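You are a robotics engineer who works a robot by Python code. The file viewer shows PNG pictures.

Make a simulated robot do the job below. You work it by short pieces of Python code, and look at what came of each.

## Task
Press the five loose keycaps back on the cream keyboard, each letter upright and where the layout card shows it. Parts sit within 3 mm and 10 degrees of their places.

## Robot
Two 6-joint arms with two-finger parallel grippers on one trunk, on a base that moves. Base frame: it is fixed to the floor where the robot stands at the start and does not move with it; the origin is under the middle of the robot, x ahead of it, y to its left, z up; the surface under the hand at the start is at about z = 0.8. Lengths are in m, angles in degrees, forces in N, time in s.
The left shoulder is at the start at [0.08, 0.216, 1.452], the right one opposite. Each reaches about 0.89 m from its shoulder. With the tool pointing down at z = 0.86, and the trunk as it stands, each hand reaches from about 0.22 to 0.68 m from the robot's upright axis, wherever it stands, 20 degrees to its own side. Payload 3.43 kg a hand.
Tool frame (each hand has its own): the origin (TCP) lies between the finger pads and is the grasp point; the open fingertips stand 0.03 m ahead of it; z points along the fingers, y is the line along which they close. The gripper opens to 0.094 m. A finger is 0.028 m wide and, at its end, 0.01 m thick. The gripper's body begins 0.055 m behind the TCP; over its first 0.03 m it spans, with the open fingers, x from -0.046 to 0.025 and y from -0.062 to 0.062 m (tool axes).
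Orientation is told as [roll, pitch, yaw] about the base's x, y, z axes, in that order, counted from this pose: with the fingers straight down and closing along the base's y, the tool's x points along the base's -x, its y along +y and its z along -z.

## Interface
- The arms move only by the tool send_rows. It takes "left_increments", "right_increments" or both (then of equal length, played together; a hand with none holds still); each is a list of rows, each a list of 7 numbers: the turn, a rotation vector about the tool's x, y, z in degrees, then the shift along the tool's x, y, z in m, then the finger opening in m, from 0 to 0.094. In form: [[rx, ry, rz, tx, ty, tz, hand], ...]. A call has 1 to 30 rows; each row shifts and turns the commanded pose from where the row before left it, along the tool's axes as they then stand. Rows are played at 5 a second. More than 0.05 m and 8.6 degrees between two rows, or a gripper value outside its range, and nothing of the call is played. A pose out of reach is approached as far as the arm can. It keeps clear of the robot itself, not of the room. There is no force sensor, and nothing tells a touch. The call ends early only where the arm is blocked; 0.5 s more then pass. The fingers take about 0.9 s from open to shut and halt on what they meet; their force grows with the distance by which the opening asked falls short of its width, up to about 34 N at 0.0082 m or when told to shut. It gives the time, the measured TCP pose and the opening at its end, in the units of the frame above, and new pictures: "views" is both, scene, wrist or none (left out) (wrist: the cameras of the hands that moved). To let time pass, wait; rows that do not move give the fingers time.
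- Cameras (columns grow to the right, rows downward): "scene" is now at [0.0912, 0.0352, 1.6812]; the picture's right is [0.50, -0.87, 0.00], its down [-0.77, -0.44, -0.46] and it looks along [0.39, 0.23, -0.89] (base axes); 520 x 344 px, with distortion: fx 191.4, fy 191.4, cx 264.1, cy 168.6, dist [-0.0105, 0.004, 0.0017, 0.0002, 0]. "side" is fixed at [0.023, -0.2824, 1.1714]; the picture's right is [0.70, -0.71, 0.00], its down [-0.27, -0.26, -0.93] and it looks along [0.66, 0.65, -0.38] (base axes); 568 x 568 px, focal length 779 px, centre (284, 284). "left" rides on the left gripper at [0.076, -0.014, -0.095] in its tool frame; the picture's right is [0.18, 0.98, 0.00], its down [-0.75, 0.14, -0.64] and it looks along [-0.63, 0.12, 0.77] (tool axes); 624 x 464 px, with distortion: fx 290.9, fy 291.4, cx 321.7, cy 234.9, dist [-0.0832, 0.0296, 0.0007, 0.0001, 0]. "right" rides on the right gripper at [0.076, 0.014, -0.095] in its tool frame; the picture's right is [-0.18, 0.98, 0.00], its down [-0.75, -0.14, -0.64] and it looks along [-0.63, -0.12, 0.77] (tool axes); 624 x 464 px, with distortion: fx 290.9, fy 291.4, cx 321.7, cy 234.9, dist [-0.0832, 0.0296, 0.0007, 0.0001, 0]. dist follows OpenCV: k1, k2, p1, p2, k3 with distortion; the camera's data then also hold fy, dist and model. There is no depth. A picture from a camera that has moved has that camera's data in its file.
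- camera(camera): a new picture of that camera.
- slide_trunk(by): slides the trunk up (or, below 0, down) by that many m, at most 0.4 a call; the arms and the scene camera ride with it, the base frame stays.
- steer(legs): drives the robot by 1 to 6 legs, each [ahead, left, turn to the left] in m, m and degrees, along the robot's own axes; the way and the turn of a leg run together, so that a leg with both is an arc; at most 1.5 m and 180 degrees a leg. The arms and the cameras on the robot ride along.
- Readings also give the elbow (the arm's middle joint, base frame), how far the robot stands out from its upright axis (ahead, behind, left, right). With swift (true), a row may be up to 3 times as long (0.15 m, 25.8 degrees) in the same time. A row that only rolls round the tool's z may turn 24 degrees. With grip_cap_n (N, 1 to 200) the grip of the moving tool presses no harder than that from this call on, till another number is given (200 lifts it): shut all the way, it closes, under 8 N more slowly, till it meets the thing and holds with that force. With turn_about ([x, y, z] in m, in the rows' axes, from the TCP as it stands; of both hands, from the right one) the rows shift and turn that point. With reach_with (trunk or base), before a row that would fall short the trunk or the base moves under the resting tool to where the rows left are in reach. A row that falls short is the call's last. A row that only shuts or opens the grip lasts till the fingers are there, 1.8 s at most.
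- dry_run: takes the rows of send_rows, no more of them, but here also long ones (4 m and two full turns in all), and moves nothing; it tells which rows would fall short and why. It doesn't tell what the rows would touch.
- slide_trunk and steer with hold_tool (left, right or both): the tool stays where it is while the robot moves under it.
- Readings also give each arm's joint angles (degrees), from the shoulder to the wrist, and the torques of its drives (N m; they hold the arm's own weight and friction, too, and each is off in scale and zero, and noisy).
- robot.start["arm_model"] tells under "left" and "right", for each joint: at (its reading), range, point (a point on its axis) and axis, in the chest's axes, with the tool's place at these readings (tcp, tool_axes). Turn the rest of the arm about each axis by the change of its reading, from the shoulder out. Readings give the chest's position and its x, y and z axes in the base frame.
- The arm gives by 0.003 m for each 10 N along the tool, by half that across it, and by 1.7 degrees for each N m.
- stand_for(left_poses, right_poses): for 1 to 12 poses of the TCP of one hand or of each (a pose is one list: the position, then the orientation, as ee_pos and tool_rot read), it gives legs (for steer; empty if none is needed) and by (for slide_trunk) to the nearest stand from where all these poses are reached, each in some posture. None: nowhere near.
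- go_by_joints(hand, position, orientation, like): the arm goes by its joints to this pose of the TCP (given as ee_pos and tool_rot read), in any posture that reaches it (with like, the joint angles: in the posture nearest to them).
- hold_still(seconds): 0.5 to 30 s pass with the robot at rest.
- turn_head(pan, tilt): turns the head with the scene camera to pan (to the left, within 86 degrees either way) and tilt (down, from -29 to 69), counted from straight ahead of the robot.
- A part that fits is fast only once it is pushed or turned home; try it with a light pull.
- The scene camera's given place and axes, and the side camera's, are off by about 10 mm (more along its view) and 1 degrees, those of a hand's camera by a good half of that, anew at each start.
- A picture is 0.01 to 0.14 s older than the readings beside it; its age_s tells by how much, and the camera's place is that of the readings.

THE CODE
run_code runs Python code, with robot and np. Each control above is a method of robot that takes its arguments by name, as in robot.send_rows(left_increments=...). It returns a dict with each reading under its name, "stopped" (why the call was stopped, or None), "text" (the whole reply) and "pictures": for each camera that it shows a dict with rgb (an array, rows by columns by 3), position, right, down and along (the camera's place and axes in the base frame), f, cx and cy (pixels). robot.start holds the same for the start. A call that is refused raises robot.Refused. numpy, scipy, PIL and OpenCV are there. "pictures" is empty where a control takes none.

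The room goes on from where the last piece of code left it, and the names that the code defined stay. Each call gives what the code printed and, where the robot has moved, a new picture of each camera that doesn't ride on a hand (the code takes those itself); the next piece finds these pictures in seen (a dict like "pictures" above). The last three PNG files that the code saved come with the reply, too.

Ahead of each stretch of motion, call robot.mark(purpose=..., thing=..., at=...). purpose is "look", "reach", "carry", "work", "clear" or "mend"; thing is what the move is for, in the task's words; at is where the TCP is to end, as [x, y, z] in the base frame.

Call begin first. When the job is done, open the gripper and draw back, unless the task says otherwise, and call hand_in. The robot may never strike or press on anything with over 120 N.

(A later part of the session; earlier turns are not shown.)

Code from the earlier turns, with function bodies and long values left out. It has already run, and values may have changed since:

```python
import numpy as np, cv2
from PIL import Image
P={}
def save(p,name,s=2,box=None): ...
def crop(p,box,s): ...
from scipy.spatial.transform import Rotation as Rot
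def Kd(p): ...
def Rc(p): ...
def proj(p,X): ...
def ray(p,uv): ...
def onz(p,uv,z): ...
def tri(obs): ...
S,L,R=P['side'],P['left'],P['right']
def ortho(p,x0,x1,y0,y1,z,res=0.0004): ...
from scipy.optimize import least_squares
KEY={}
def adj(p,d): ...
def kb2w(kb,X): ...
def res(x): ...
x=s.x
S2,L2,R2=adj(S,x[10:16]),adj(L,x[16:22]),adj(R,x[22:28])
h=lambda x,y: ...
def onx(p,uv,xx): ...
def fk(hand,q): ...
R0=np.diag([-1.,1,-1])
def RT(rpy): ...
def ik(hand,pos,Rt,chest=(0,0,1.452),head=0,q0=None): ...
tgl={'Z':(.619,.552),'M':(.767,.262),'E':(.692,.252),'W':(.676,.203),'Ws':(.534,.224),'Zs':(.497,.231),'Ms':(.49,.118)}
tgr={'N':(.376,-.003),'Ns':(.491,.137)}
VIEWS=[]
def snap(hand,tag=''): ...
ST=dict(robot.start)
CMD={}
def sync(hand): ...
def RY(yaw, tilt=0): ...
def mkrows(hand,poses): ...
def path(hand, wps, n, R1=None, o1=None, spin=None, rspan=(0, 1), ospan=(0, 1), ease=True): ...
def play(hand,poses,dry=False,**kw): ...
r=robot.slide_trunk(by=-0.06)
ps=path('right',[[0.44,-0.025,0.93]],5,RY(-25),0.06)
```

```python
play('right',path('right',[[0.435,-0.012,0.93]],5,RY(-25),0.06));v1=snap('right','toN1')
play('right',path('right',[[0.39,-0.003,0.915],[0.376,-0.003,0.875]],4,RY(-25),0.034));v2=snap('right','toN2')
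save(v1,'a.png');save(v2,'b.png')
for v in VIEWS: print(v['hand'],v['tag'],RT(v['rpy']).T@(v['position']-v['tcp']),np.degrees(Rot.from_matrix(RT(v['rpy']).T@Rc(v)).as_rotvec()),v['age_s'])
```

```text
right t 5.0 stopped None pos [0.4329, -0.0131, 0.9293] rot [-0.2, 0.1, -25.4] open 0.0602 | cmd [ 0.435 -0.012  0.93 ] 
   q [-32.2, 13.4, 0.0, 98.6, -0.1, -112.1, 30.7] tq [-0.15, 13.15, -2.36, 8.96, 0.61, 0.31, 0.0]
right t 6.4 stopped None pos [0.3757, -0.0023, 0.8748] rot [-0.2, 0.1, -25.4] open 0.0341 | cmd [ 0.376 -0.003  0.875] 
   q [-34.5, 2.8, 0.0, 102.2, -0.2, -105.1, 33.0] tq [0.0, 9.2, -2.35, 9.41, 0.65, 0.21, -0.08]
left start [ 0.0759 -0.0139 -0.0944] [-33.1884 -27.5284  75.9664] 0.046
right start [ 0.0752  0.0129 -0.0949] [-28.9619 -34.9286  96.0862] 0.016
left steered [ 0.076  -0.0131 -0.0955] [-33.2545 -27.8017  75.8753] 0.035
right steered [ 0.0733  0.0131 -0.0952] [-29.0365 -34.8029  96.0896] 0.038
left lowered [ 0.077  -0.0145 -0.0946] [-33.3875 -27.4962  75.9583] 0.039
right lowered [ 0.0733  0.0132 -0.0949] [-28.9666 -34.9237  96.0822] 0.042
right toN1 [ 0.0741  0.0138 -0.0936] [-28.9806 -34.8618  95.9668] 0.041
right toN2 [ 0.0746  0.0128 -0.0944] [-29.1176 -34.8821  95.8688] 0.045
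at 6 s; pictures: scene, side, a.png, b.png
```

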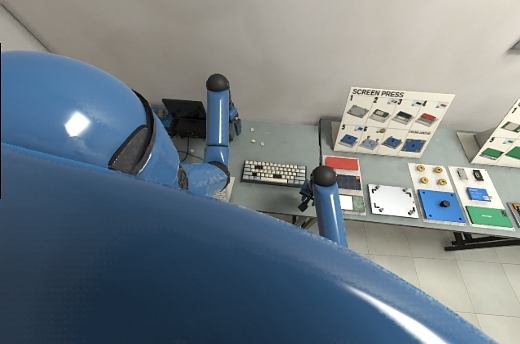

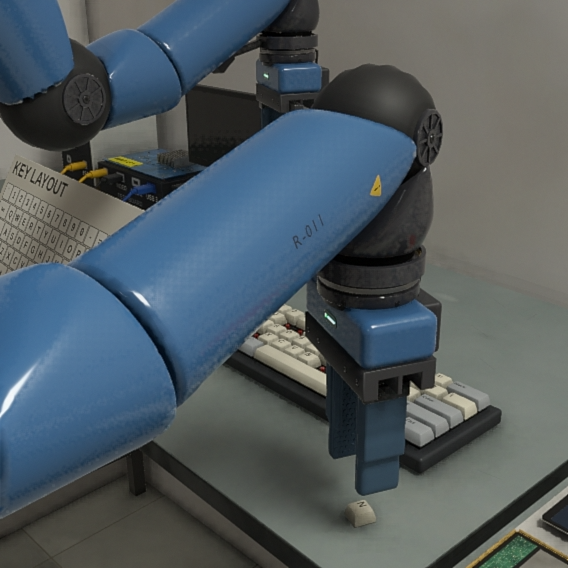

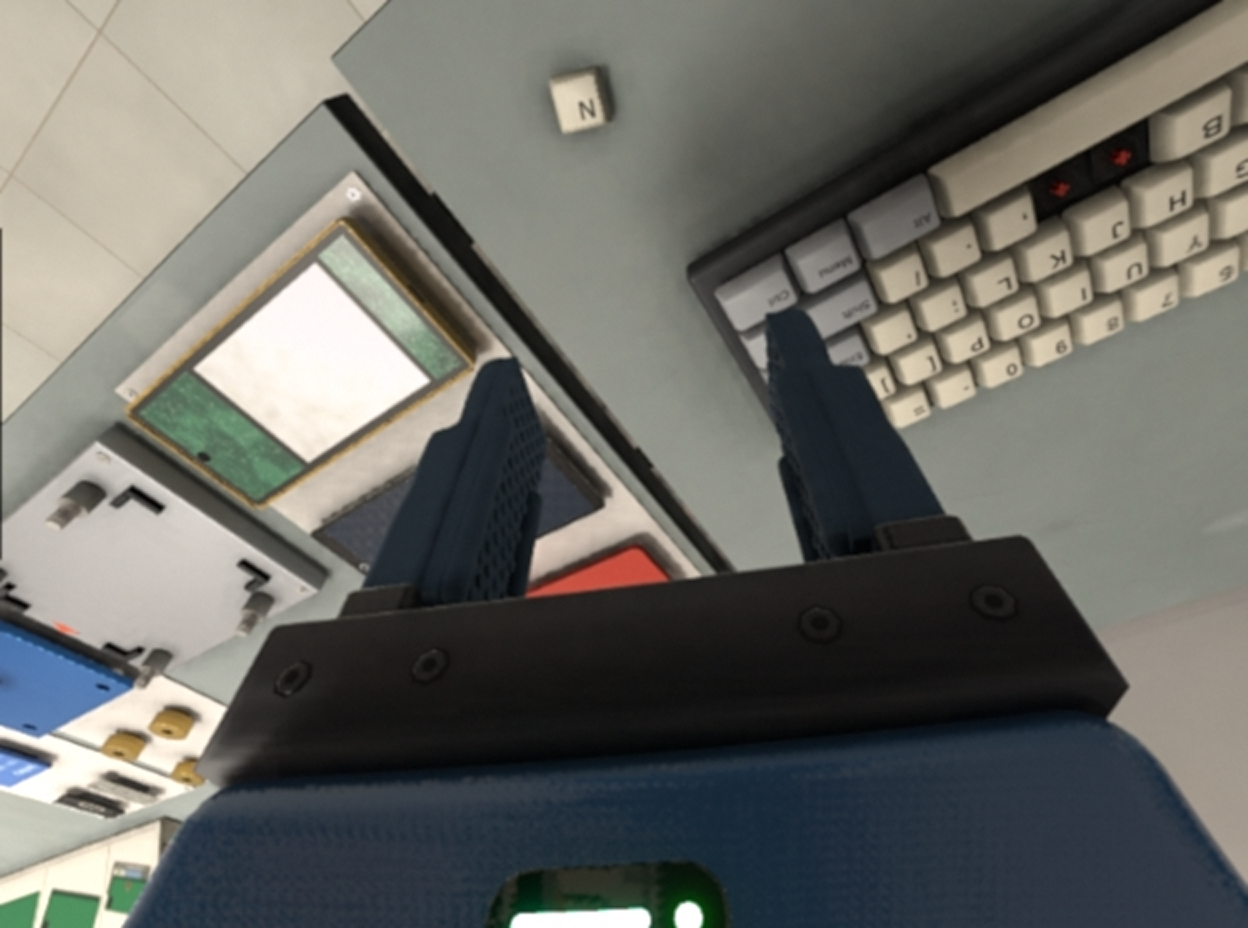

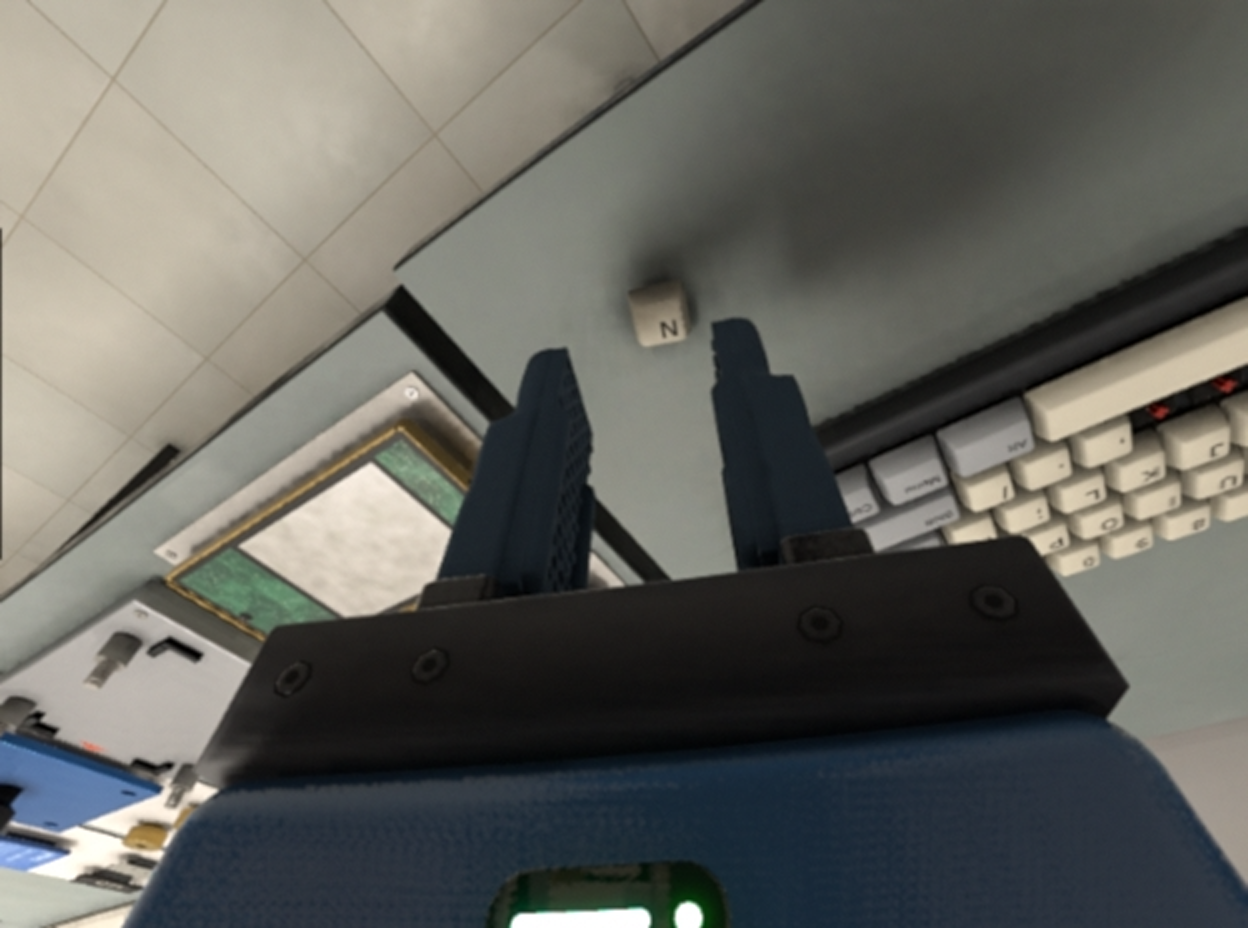

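```python
def gcrop(p,box,s,g=0.6,pts=None,step=5):
    a=crop(p,box,s);a=np.ascontiguousarray((255*(a/255.)**g).astype(np.uint8))
    for u in range(-(-box[0]//step)*step,box[2],step):
        X=int((u-box[0]+.5)*s);cv2.line(a,(X,0),(X,8),(255,255,0),1)
        if u%(2*step)==0:cv2.putText(a,str(u),(X-12,20),0,0.38,(255,255,0),1)
    for v in range(-(-box[1]//step)*step,box[3],step):
        Y=int((v-box[1]+.5)*s);cv2.line(a,(0,Y),(8,Y),(255,255,0),1)
        if v%(2*step)==0:cv2.putText(a,str(v),(10,Y+4),0,0.38,(255,255,0),1)
    if pts is not None:
        for u,v in pts: cv2.circle(a,(int((u-box[0]+.5)*s),int((v-box[1]+.5)*s)),2,(255,0,0),-1)
    return a
v0=VIEWS[3]
Image.fromarray(np.hstack([gcrop(v0,(205,175,255,255),10),gcrop(v0,(400,140,450,220),10)])).save('a.png')
Image.fromarray(np.hstack([gcrop(v1,(235,170,285,250),10),gcrop(v1,(365,145,415,225),10)])).save('b.png')
Image.fromarray(np.hstack([gcrop(v2,(260,165,310,245),10),gcrop(v2,(305,130,385,210),10)])).save('c.png')
```

```text
at 6 s; pictures: a.png, b.png, c.png
```

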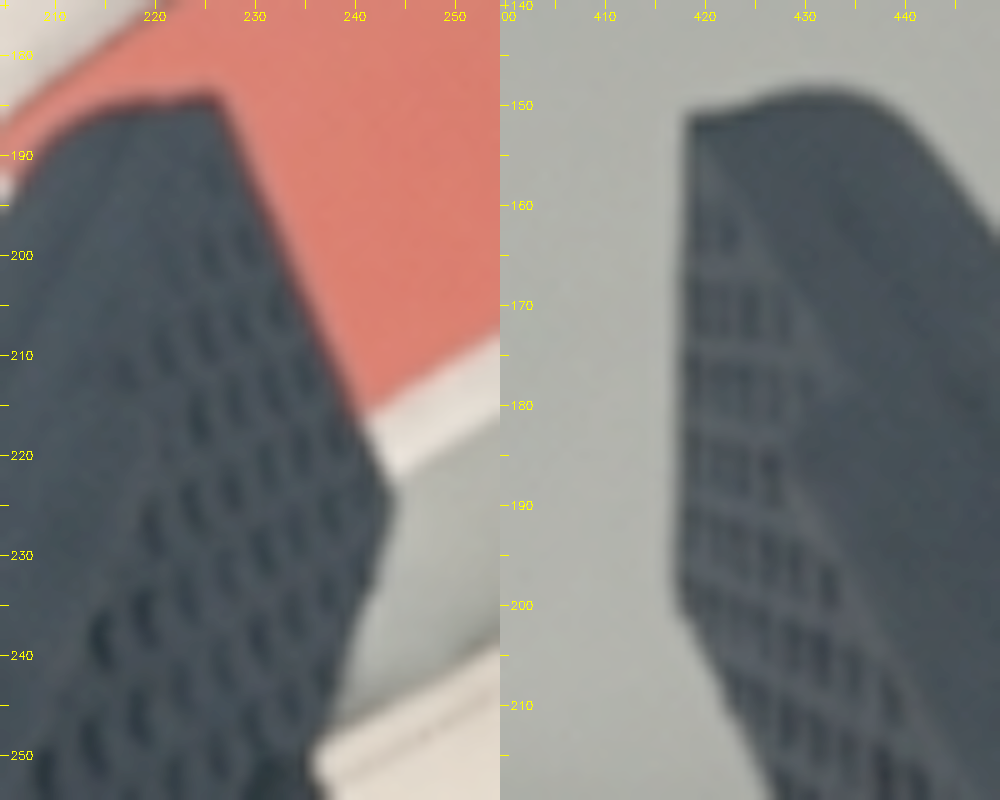

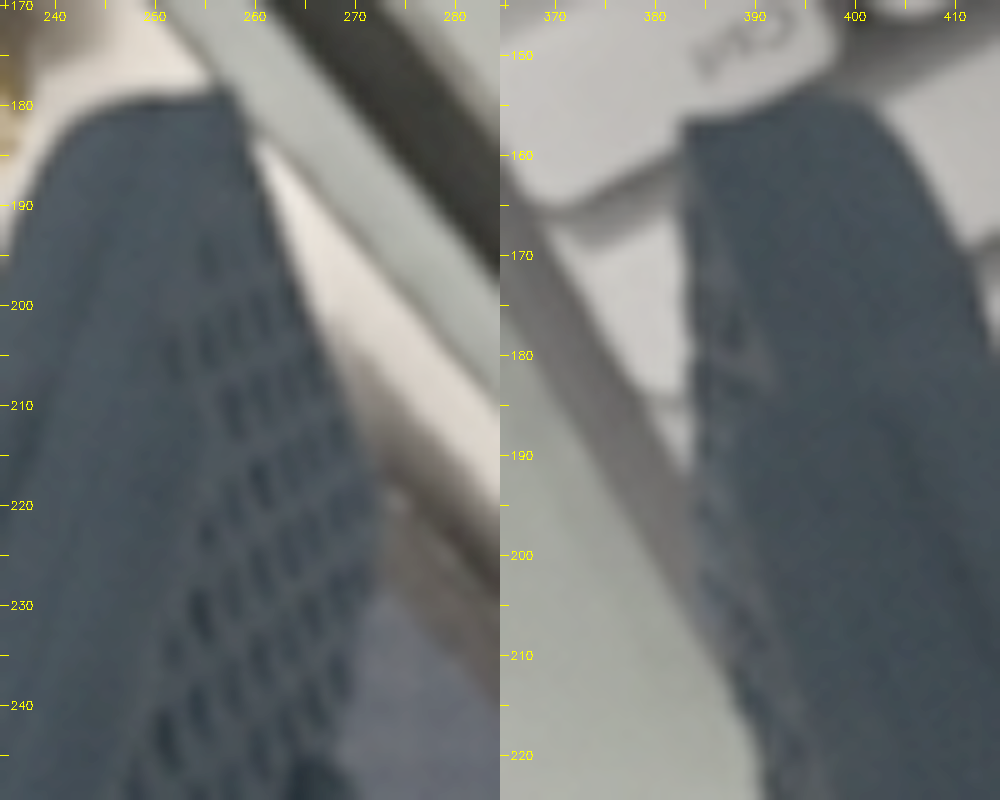

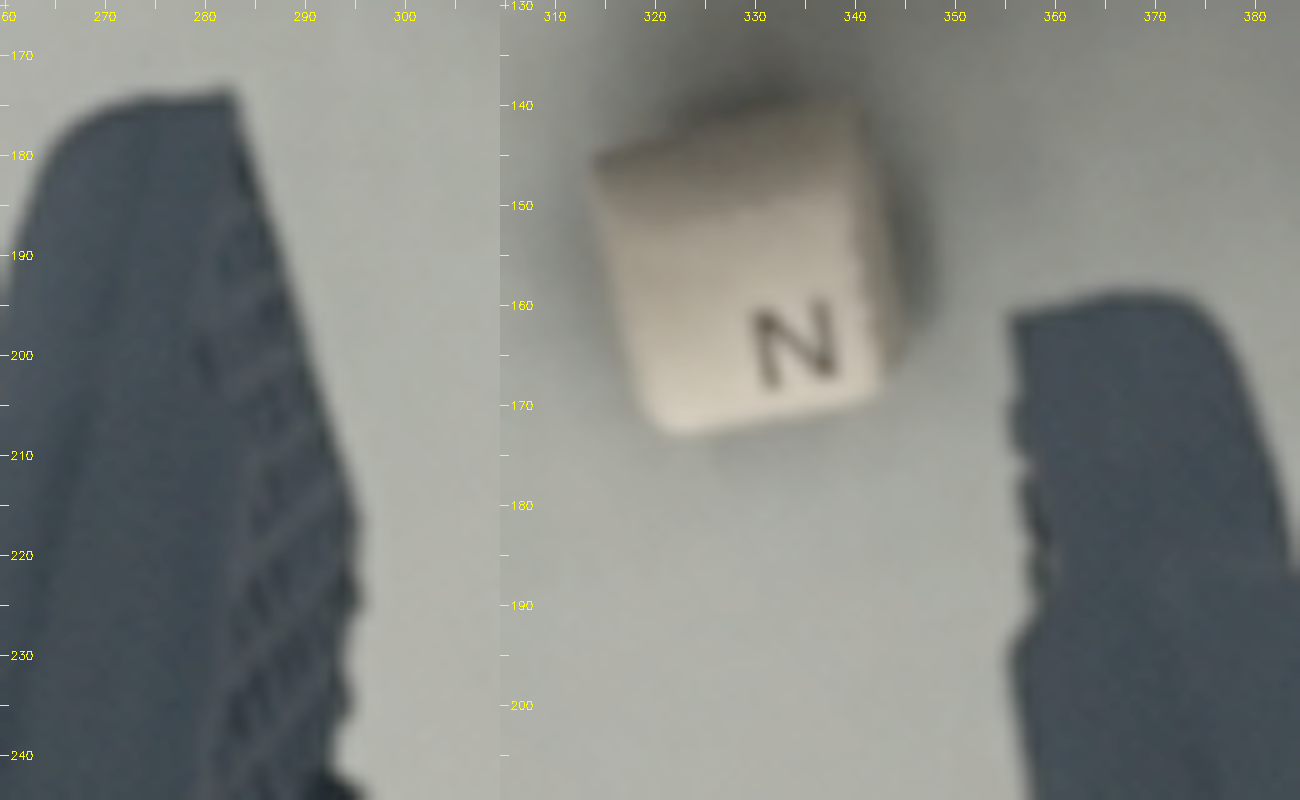

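```python
from scipy import ndimage as ndi
SIDE=dict(S);SIDE['hand']='side';SIDE['tag']='start'
VIEWS.insert(0,SIDE) if VIEWS[0]['hand']!='side' else None
def relmount(hand):
    vs=[v for v in VIEWS if v['hand']==hand]
    t=np.mean([RT(v['rpy']).T@(v['position']-v['tcp']) for v in vs],0)
    Rm=Rot.from_matrix([RT(v['rpy']).T@Rc(v) for v in vs]).mean().as_matrix()
    return t,Rm
def toolpose0(v,rm):
    t,Rm=rm[v['hand']];Ra=RT(v['rpy']);Rb=Rc(v)@Rm.T
    Rt=Rot.from_matrix([Ra,Rb]).mean().as_matrix()
    return 0.5*(v['tcp']+v['position']-Rt@t),Rt
def mkcam(v,pos,Rm):
    q=dict(v);q['position']=pos;q['right'],q['down'],q['along']=Rm.T;return q
def fproj(v,pos,Rm,X):
    Y=(X-pos)@Rm;a=Y[:,0]/Y[:,2];b=Y[:,1]/Y[:,2];r2=a*a+b*b
    k1,k2,p1,p2,k3=v.get('dist',np.zeros(5));g=1+k1*r2+k2*r2*r2
    return np.c_[v['f']*(a*g+2*p1*a*b+p2*(r2+2*a*a))+v['cx'],v.get('fy',v['f'])*(b*g+p1*(r2+2*b*b)+2*p2*a*b)+v['cy']]
rv2m=lambda r:Rot.from_rotvec(r).as_matrix()
LEG=[k for k in "1234567890QRTYUIOPASDFGHJKLXCVB"]
G=dict(kb=x[:6].copy(),pitch=np.array([0.019]),off=x[7:9].copy(),zs=np.array([-0.0062]),side=x[10:16].copy(),fing=np.array([0.013,0.0,0.03]),zcap=np.array([0.81]))
NOM={hd:relmount(hd) for hd in('left','right')}
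for hd,d in(('left',x[16:22]),('right',x[22:28])):
    G['m'+hd]=np.r_[NOM[hd][0]+NOM[hd][1]@d[:3],d[3:6]]
for k in LEG:G['l'+k]=np.zeros(2)
FING={'right':[(0.0939,1,-1,226.6,183.3),(0.0939,-1,-1,244.3,224.0),(0.0939,1,1,417.8,150.8),(0.0939,-1,1,417.0,199.0),(0.0602,1,-1,258.0,178.0),(0.0602,-1,-1,273.3,219.0),(0.0602,1,1,382.3,156.4),(0.0341,1,-1,283.0,173.2),(0.0341,-1,-1,295.8,215.5),(0.0341,1,1,355.0,160.8)],
      'left':[(0.094,1,-1,216.2,142.1),(0.094,-1,-1,218.4,193.5),(0.094,1,1,415.2,174.9),(0.094,-1,1,396.2,218.8)]}
def mount(g,hd): return g['m'+hd][:3],NOM[hd][1]@rv2m(g['m'+hd][3:])
def tool(g,i):
    v=VIEWS[i]
    if 'T0' not in v: v['T0']=toolpose0(v,{v['hand']:relmount(v['hand'])})
    d=g.get('v%d'%i,np.zeros(6));return v['T0'][0]+d[:3],rv2m(d[3:])@v['T0'][1]
def campose(g,i):
    v=VIEWS[i]
    if v['hand']=='side':
        d=g['side'];return S['position']+Rc(S)@d[:3],Rc(S)@rv2m(d[3:])
    p,Rt=tool(g,i);t,Rm=mount(g,v['hand']);return p+Rt@t,Rt@Rm
def cam(i,g=None):
    if i<0:i+=len(VIEWS)
    return mkcam(VIEWS[i],*campose(G if g is None else g,i))
def legpt(g,k): return np.r_[KEY[k]*g['pitch'][0]+g['off']+g.get('l'+k,0),0]
def patch(c,ctr,Rm,half,res):
    n=int(round(half/res));a=np.arange(n,-n-1,-1)*res
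    X,Y=np.meshgrid(a,a,indexing='ij');W=ctr+np.c_[X.ravel(),Y.ravel(),np.zeros(X.size)]@Rm.T
    uv=proj(c,W).astype(np.float32)
    return cv2.remap(c['rgb'],uv[:,0].reshape(X.shape),uv[:,1].reshape(X.shape),cv2.INTER_CUBIC),X,Y,uv
def legend_c(c,ctr,Rm,it=4,win=0.0036):
    ctr=np.array(ctr,float)
    for _ in range(it):
        im,X,Y,uv=patch(c,ctr,Rm,0.009,0.00015)
        gI=im.astype(np.float32).mean(2)
        bg=cv2.morphologyEx(gI,cv2.MORPH_CLOSE,cv2.getStructuringElement(cv2.MORPH_ELLIPSE,(35,35)))
        d=np.clip((bg-gI)/(bg+1)-0.05,0,None)
        w=np.clip((win-np.maximum(abs(X),abs(Y)))/0.0008+0.5,0,1);d=d*w
        if d.sum()<1e-6:return None
        sh=np.array([(d*X).sum(),(d*Y).sum(),0])/d.sum();ctr=ctr+Rm@sh
    m=w>0.5;u=uv[m.ravel()]
    if u.min()<3 or u[:,0].max()>c['rgb'].shape[1]-3 or u[:,1].max()>c['rgb'].shape[0]-3:return None
    px=im[m].astype(float)
    if np.percentile(bg[m],3)<0.55*np.median(bg[m]) or np.median(px[:,0]-px[:,2])<3 or np.median(bg[m])<90 or d.max()<0.1:return None
    return proj(c,ctr)[0],ctr
def stem_c(c,ctr,Rm):
    u0=proj(c,ctr)[0]
    H,W=c['rgb'].shape[:2]
    rad=int(c['f']*0.0055/np.linalg.norm(ctr-c['position']))+2
    if not(rad<u0[0]<W-rad-1 and rad<u0[1]<H-rad-1):return None
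    a=c['rgb'][int(u0[1])-rad:int(u0[1])+rad+1,int(u0[0])-rad:int(u0[0])+rad+1].astype(float)
    d=a[...,0]-a[...,1]
    if d.max()<40:return None
    d=np.clip(d-0.45*d.max(),0,None);cy,cx=ndi.center_of_mass(d)
    return np.array([cx+int(u0[0])-rad,cy+int(u0[1])-rad])
def detect(i,tol=0.0025):
    if i<0:i+=len(VIEWS)
    c=cam(i);Rk=rv2m(G['kb'][3:]);o={};so={}
    for k in LEG:
        X=kb2w(G['kb'],legpt(G,k))[0]
        if (X-c['position'])@c['along']<0.5*np.linalg.norm(X-c['position']):continue
        r=legend_c(c,X,Rk)
        if r is not None and np.linalg.norm(r[1]-X)<tol:o[k]=r[0]
    for k in 'WEZNM':
        X=kb2w(G['kb'],[*(KEY[k]*G['pitch'][0]),G['zs'][0]])[0]
        if (X-c['position'])@c['along']<0.5*np.linalg.norm(X-c['position']):continue
        r=stem_c(c,X,Rk)
        if r is not None:so[k]=r
    VIEWS[i]['leg']=o;VIEWS[i]['stem']=so;VIEWS[i].setdefault('caps',{})
    return ''.join(o),''.join(so)
def resid(g,detail=False):
    out=[];Rk=rv2m(g['kb'][3:]);info=[]
    for i,v in enumerate(VIEWS):
        if 'leg' not in v or v.get('skip'):continue
        X=[Rk@legpt(g,k)+g['kb'][:3] for k in v['leg']]+[Rk@np.r_[KEY[k]*g['pitch'][0],g['zs'][0]]+g['kb'][:3] for k in v['stem']]+[np.r_[g['c'+k],g['zcap'][0]] for k in v['caps']]
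        if not X:continue
        U=np.array(list(v['leg'].values())+list(v['stem'].values())+list(v['caps'].values()))
        sg=np.array([0.25]*len(v['leg'])+[0.5]*len(v['stem'])+[0.25]*len(v['caps']))*(2 if v['hand']=='side' else 1)
        e=fproj(v,*campose(g,i),np.array(X))-U;out.append((e/sg[:,None]).ravel())
        info.append((i,v['hand'],v['tag'],len(X),round(float(np.sqrt((e**2).mean())),2),np.round(g.get('v%d'%i,np.zeros(6))[:3]*1000,1),np.round(np.degrees(g.get('v%d'%i,np.zeros(6))[3:]),2)))
    for hd,F in FING.items():
        F=np.array(F);w,do,zt=g['fing']
        X=np.c_[F[:,1]*w,F[:,2]*(F[:,0]/2+do),np.full(len(F),zt)]
        e=fproj(P[hd],*mount(g,hd),X)-F[:,3:];out.append((e/0.4).ravel());info.append((hd,'fing',np.round(e,1).ravel().tolist()))
    if detail:return info
    pr=[g['side'][:3]/0.007,g['side'][3:]/0.012,[(g['pitch'][0]-0.01905)/0.0002],[g['kb'][3]/0.002],[(g['fing'][2]-0.03)/0.0001],[g['fing'][1]/0.0005]]
    for hd in('left','right'):pr+=[(g['m'+hd][:3]-NOM[hd][0])/0.004,g['m'+hd][3:]/0.008]
    for k in g:
        if k[0]=='v':pr+=[g[k][:3]/0.0005,g[k][3:]/0.0012]
        if k[0]=='l':pr+=[g[k]/0.0006]
    r=np.concatenate(out);r=np.sign(r)*np.sqrt(2*4*(np.sqrt(1+r*r/4)-1))
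    return np.concatenate([r]+pr)
def BA(keys=None,show=True):
    for i,v in enumerate(VIEWS):
        if v['hand']!='side' and 'leg' in v:G.setdefault('v%d'%i,np.zeros(6))
    keys=list(G) if keys is None else keys;sz=np.cumsum([0]+[len(G[k]) for k in keys])
    def un(z):
        g=dict(G);g.update({k:z[a:b] for k,a,b in zip(keys,sz,sz[1:])});return g
    s=least_squares(lambda z:resid(un(z)),np.concatenate([G[k] for k in keys]),x_scale=0.001,max_nfev=12,method='lm' if False else 'trf')
    G.update(un(s.x.copy()));sd=np.sqrt(np.diag(np.linalg.pinv(s.jac.T@s.jac)));SD={k:sd[a:b] for k,a,b in zip(keys,sz,sz[1:])}
    if show:
        print('cost',round(s.cost,1),len(s.fun))
        for k in keys:
            if k[0] not in 'vl':print(k,np.round(G[k]*1000,2),'+-',np.round(SD[k]*1000,2))
        for l in resid(G,True):print(*l)
for i in range(len(VIEWS)):print(i,VIEWS[i]['hand'],VIEWS[i]['tag'],detect(i,0.0035))
def capleg(i,k,uv,yaw):
    c=cam(i);X=onz(c,uv,G['zcap'][0])[0];r=legend_c(c,X,rv2m([0,0,np.radians(yaw)]))
    if r is None: print('no legend',i,k);return
    VIEWS[i]['caps'][k]=r[0];G.setdefault('c'+k,r[1][:2].copy());print(i,k,r)
capleg(7,'N',(293.5,54),-25);capleg(8,'N',(334,164),-25);capleg(0,'N',(361.3,504),-25)
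capleg(2,'W',(494.4,159),13);capleg(2,'E',(534.5,168.7),-35);capleg(2,'M',(525.7,214),15)
capleg(3,'E',(246,148),-35);capleg(3,'M',(276,197),15)
import time;t0=time.time();BA();print(time.time()-t0)
```

```text
0 side start ('1234567890QRTYUOPASDFGHJKLXCVB', 'WNM')
1 left start ('1234567QRTYASDFGXCV', 'WEZ')
2 right start ('1234567890RTYUOP', 'E')
3 left steered ('345678U', '')
4 right steered ('', '')
5 left lowered ('345', '')
6 right lowered ('', '')
7 right toN1 ('6790YUOPHKB', 'NM')
8 right toN2 ('UOK', 'NM')
7 N (array([293.09  ,  54.3035]), array([0.3811, 0.0006, 0.81  ]))
8 N (array([333.9893, 163.9719]), array([0.3815, 0.0021, 0.81  ]))
0 N (array([361.4174, 503.9506]), array([ 0.3803, -0.0021,  0.81  ]))
2 W (array([494.2632, 158.7273]), array([0.676 , 0.2023, 0.81  ]))
2 E (array([534.4638, 168.7993]), array([0.6974, 0.2548, 0.81  ]))
2 M (array([526.1766, 213.8168]), array([0.7666, 0.2622, 0.81  ]))
3 E (array([246.2903, 147.7825]), array([0.6979, 0.255 , 0.81  ]))
3 M (array([275.7607, 196.7219]), array([0.7675, 0.2623, 0.81  ]))
cost 172.7 376
kb [566.98 280.99 829.37  -1.66   1.97 -62.64] +- [0.68 0.46 0.87 1.61 3.99 2.24]
pitch [19.01] +- [0.04]
off [2.33 2.57] +- [0.21 0.2 ]
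zs [-6.67] +- [0.27]
side [-3.81  4.17 -3.68 -3.83 -1.96  7.66] +- [2.18 2.79 2.07 3.3  2.83 3.63]
fing [13.44  0.7  30.  ] +- [0.09 0.17 0.1 ]
zcap [807.72] +- [0.94]
mleft [ 71.49  -9.47 -97.33   7.84  -3.28   6.15] +- [0.55 0.37 0.59 3.39 2.17 1.33]
mright [ 76.52  13.28 -99.24   4.46   0.47  -2.04] +- [0.49 0.38 0.64 2.82 2.12 1.38]
cN [381.05   0.92] +- [0.46 0.46]
cW [678.72 204.12] +- [0.84 0.54]
cE [700.86 257.27] +- [0.81 0.5 ]
cM [771.17 264.74] +- [0.99 0.57]
0 side start 34 0.31 [0. 0. 0.] [0. 0. 0.]
1 left start 22 0.14 [-0.2 -0.   0.2] [-0.03  0.01 -0.01]
2 right start 20 0.2 [0.1 0.  0.3] [ 0.03  0.   -0.03]
3 left steered 9 0.16 [-0.1 -0.4 -0. ] [-0.01  0.01  0.02]
5 left lowered 3 0.08 [ 0.   0.1 -0.2] [ 0.02 -0.01 -0.  ]
7 right toN1 14 1.03 [0.6 0.3 0.5] [ 0.07 -0.07 -0.12]
8 right toN2 6 1.38 [-0.4  0.  -0.8] [-0.08  0.09  0.14]
right fing [-0.1, -0.2, 0.2, 0.3, -0.0, 0.0, -0.1, -0.7, -0.0, -0.6, -0.1, 0.9, -0.2, 0.0, 0.2, -0.2, 0.2, 0.9, -0.1, 0.1]
left fing [0.0, 0.3, -0.1, -1.1, -0.3, 0.5, 0.6, -0.0]
7.589605093002319
at 6 s; pictures: none, as the robot has not moved
```

```python
def outl(i,th=0.6):
    v=VIEWS[i];c=cam(i);o={}
    for k,u in v['leg'].items():o[k]=proj(c,kb2w(G['kb'],legpt(G,k)))[0]-u
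    for k,u in v['stem'].items():o['s'+k]=proj(c,kb2w(G['kb'],[*(KEY[k]*G['pitch'][0]),G['zs'][0]]))[0]-u
    for k,u in v['caps'].items():o['c'+k]=proj(c,[*G['c'+k],G['zcap'][0]])[0]-u
    return {k:np.round(e,1).tolist() for k,e in o.items() if np.linalg.norm(e)>th}
for i in range(len(VIEWS)):print(i,detect(i,0.002),outl(i))
def showdet(i,box,s):
    v=VIEWS[i];return gcrop(v,box,s,0.9,list(v['leg'].values())+list(v['stem'].values())+list(v['caps'].values()),10)
Image.fromarray(showdet(7,(420,30,624,215),6)).save('a.png')
Image.fromarray(showdet(8,(460,170,624,300),7)).save('b.png')
```

```text
0 ('1234567890QRTYUOPASDFGHJKLXCVB', 'WNM') {'O': [0.7, -0.1], 'F': [0.9, 0.7], 'L': [1.7, 0.5], 'sW': [-0.2, 1.0], 'sM': [-0.2, 0.6]}
1 ('1234567QRTYASDFGXCV', 'WEZ') {}
2 ('123457890RTYUOP', 'WE') {'1': [-2.6, 0.7], '2': [-1.0, 0.3], '8': [-0.7, 0.0], '0': [-1.1, -0.0]}
3 ('345678U', '') {}
4 ('', '') {}
5 ('345', '') {}
6 ('', '') {}
7 ('67890YUOPHJKB', 'NM') {'6': [-0.8, 0.6], '8': [-0.8, 1.1], 'Y': [0.2, 0.8], 'O': [-0.1, 1.0], 'P': [-0.0, 1.1], 'J': [0.6, 0.5]}
8 ('UOP', 'NM') {'U': [-0.6, -0.6], 'O': [-0.7, -1.2], 'P': [-1.7, 1.7], 'sN': [0.2, 1.8], 'sM': [-0.1, 1.7]}
at 6 s; pictures: a.png, b.png
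```

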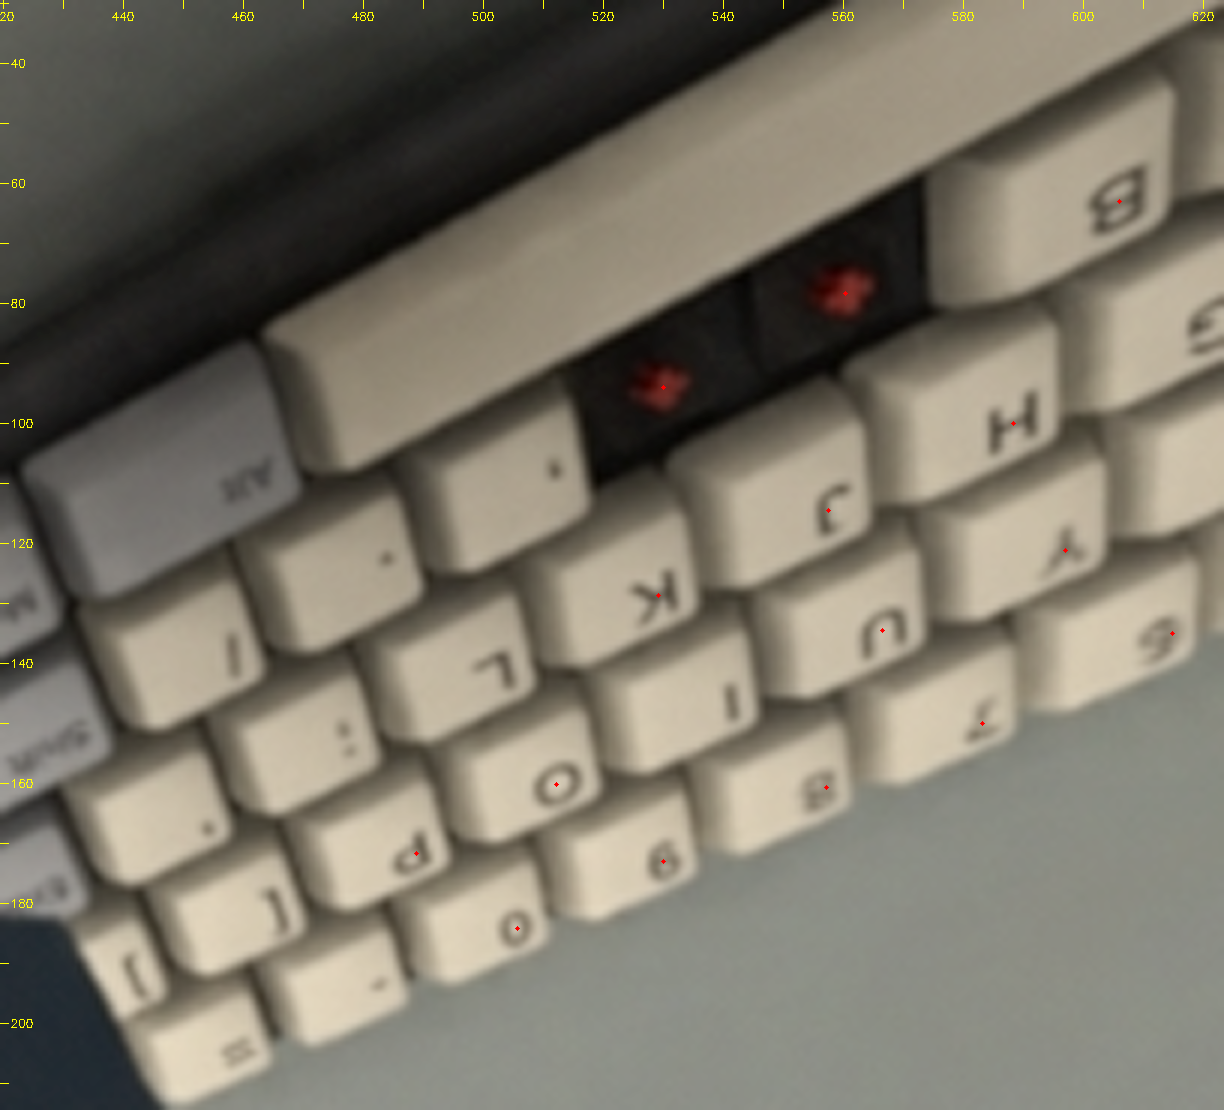

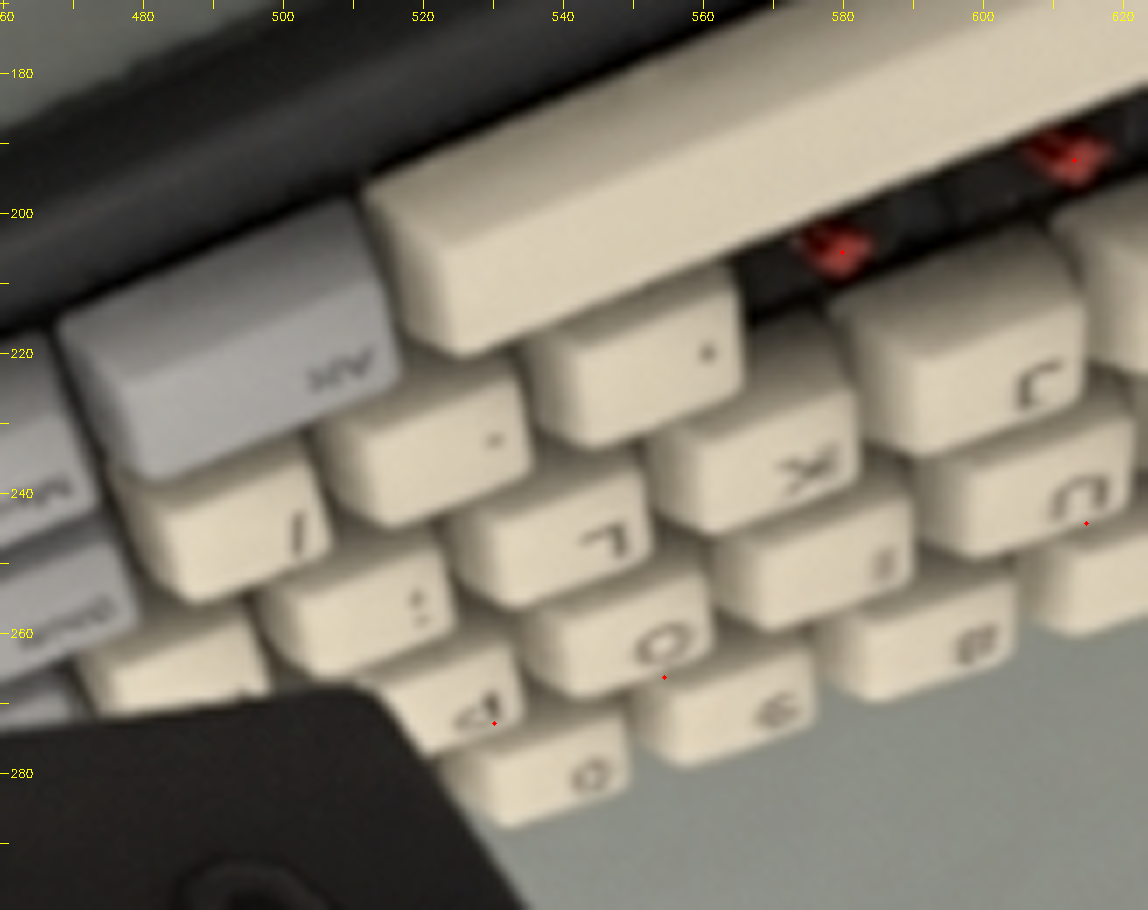

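```python
def legend_c(c,ctr,Rm,it=2,rad=0.0035,need=0.08):
    ctr=np.array(ctr,float)
    for _ in range(it):
        im,X,Y,uv=patch(c,ctr,Rm,0.0066,0.00015)
        gI=cv2.GaussianBlur(im.astype(np.float32).mean(2),(0,0),1.0)
        f=np.full_like(gI,gI.max());f[0]=gI[0];f[-1]=gI[-1];f[:,0]=gI[:,0];f[:,-1]=gI[:,-1]
        for j in range(400):
            f2=np.maximum(cv2.erode(f,np.ones((3,3),np.uint8)),gI)
            if (f2==f).all():break
            f=f2
        d=np.clip((f-gI)/(f+1)-0.02,0,None);lab,n=ndi.label(d>0)
        best=None
        for j in range(1,n+1):
            m=lab==j;ms=d[m].sum();cx=(d*X)[m].sum()/ms;cy=(d*Y)[m].sum()/ms
            if np.hypot(cx,cy)<rad and (best is None or ms>best[0]):best=(ms,cx,cy,m)
        if best is None:return None
        ctr=ctr+Rm@np.array([best[1],best[2],0])
    m=best[3];u=uv[m.ravel()]
    if u.min()<4 or u[:,0].max()>c['rgb'].shape[1]-5 or u[:,1].max()>c['rgb'].shape[0]-5:return None
    px=im[m].astype(float)
    if d[m].max()<need or np.median(px[:,0]-px[:,2])<3 or np.median(f[m])<70 or m.sum()*0.15**2<4:return None
    return proj(c,ctr)[0],ctr
for rep in range(2):
    for i in range(len(VIEWS)):
        dd=detect(i,0.004)
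        for k in list(VIEWS[i]['caps']):
            c=cam(i);r=legend_c(c,onz(c,VIEWS[i]['caps'][k],G['zcap'][0])[0],np.eye(3),need=0.04)
            if r is not None:VIEWS[i]['caps'][k]=r[0]
            else:print('lost',i,k)
        if rep:print(i,dd,outl(i))
    BA(show=rep)
```

```text
0 ('123456890QRYUIOPASDFGHJKLXCVB', 'WNM') {'2': [1.4, -0.2], '5': [-0.5, 0.3], '6': [-0.7, 0.4], 'Q': [0.7, -0.4], 'R': [-0.7, -0.1], 'O': [2.1, -0.4], 'G': [1.4, -0.1], 'J': [-1.2, 0.4], 'C': [1.3, 0.1]}
1 ('1234567QRTYASDFGXCV', 'WEZ') {}
2 ('1234567890RTYUIOP', 'WE') {}
3 ('3456789U', '') {}
4 ('', '') {}
5 ('345', '') {}
6 ('', '') {}
7 ('67890YUIOPHJKLB', 'NM') {}
8 ('890UIOPJKL', 'NM') {'U': [-1.0, 0.3], 'O': [2.9, -1.1], 'P': [-1.0, 0.7]}
cost 102.5 402
kb [567.51 281.27 828.54  -0.3    1.29 -61.49] +- [0.65 0.44 0.85 1.56 3.59 2.12]
pitch [19.02] +- [0.04]
off [2.16 2.82] +- [0.19 0.19]
zs [-6.04] +- [0.24]
side [-1.53  6.46 -0.25 -1.94 -4.6   8.82] +- [2.11 2.68 2.07 3.2  2.76 3.51]
fing [13.46  0.71 30.  ] +- [0.09 0.17 0.1 ]
zcap [807.75] +- [0.92]
mleft [ 71.85  -9.89 -97.1    4.72  -1.34   8.  ] +- [0.54 0.35 0.59 3.3  2.05 1.29]
mright [ 77.02  13.28 -99.     0.79   0.82  -0.61] +- [0.47 0.36 0.63 2.58 2.03 1.34]
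cN [381.36   0.69] +- [0.46 0.44]
cW [679.36 204.57] +- [0.8  0.54]
cE [701.82 257.75] +- [0.77 0.5 ]
cM [771.98 265.09] +- [0.94 0.57]
0 side start 33 0.51 [0. 0. 0.] [0. 0. 0.]
1 left start 22 0.09 [-0.1 -0.1  0.1] [-0.02  0.01 -0.  ]
2 right start 22 0.14 [-0.2  0.2  0.1] [ 0.02  0.02 -0.02]
3 left steered 10 0.07 [-0.1 -0.2  0.1] [-0.02  0.    0.  ]
5 left lowered 3 0.05 [ 0.1  0.3 -0.3] [ 0.03 -0.01 -0.  ]
7 right toN1 18 0.13 [0.7 0.3 0.3] [ 0.03 -0.03 -0.02]
8 right toN2 13 0.6 [-0.3 -0.5 -0.3] [-0.03  0.01 -0.01]
right fing [-0.1, -0.1, 0.3, 0.3, -0.0, -0.1, -0.2, -0.8, -0.1, -0.5, -0.1, 0.9, -0.2, -0.0, 0.2, -0.2, 0.2, 0.9, -0.1, 0.0]
left fing [-0.1, 0.5, -0.1, -0.9, -0.2, 0.4, 0.6, -0.1]
at 6 s; pictures: none, as the robot has not moved
```

```python
def cappts(ctr,Rm,a,b,hh):
    sq=np.array([[1,1],[1,-1],[-1,-1],[-1,1.]])
    return np.r_[np.c_[sq*a,np.zeros(4)],np.c_[sq*b,np.full(4,-hh)]]@Rm.T+ctr
def wire(c,items,box,s,g=0.8):
    im=gcrop(c,box,s,g)
    for X,col in items:
        u=((proj(c,X)-box[:2]+.5)*s*16).astype(int)
        E=[(0,1),(1,2),(2,3),(3,0)]+([(4,5),(5,6),(6,7),(7,4),(0,4),(1,5),(2,6),(3,7)] if len(X)==8 else [])
        for i,j in E:cv2.line(im,tuple(map(int,u[i])),tuple(map(int,u[j])),col,1,cv2.LINE_AA,4)
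    return im
def boxat(c,X,hw):
    u=proj(c,X)[0];u=np.clip(u,hw,[c['rgb'].shape[1]-hw,c['rgb'].shape[0]-hw]);return (int(u[0])-hw,int(u[1])-hw,int(u[0])+hw,int(u[1])+hw)
RZ=lambda a:rv2m([0,0,np.radians(a)])
def showcap(ctr,yaw,views,dims=(0.0068,0.009,0.009),hw=24,s=10):
    top=[];bot=[]
    for i in views:
        c=cam(i);b=boxat(c,np.array(ctr)-[0,0,0.003],hw)
        top.append(wire(c,[(cappts(np.array(ctr),RZ(yaw),*dims),(255,0,0))],b,s));bot.append(gcrop(c,b,s,0.8))
    return np.vstack([np.hstack(top),np.hstack(bot)])
yawN=-25
cN=np.r_[G['cN'],G['zcap']]-RZ(yawN)@[0.0024,0.0026,0];print(cN)
Image.fromarray(showcap(cN,yawN,[7,8,0])).save('a.png')
Rk=rv2m(G['kb'][3:])
def keyc(k):return kb2w(G['kb'],[*(KEY[k]*G['pitch'][0]),0])[0]
c=cam(7);Image.fromarray(wire(c,[(cappts(keyc(k),Rk,0.0068,0.009,0.009),(255,0,0)) for k in 'B,JH']+[(cappts(keyc(k)+[0,0,G['zs'][0]],Rk,0.002,0.002,0.0036),(0,255,0)) for k in 'NM'],(480,35,624,135),9)).save('b.png')
c=cam(1);Image.fromarray(wire(c,[(cappts(keyc(k),Rk,0.0068,0.009,0.009),(255,0,0)) for k in 'QRX34']+[(cappts(keyc(k)+[0,0,G['zs'][0]],Rk,0.002,0.002,0.0036),(0,255,0)) for k in 'WEZ'],(30,50,140,150),10)).save('c.png')
```

```text
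[ 0.3781 -0.0006  0.8078]
at 6 s; pictures: a.png, b.png, c.png
```

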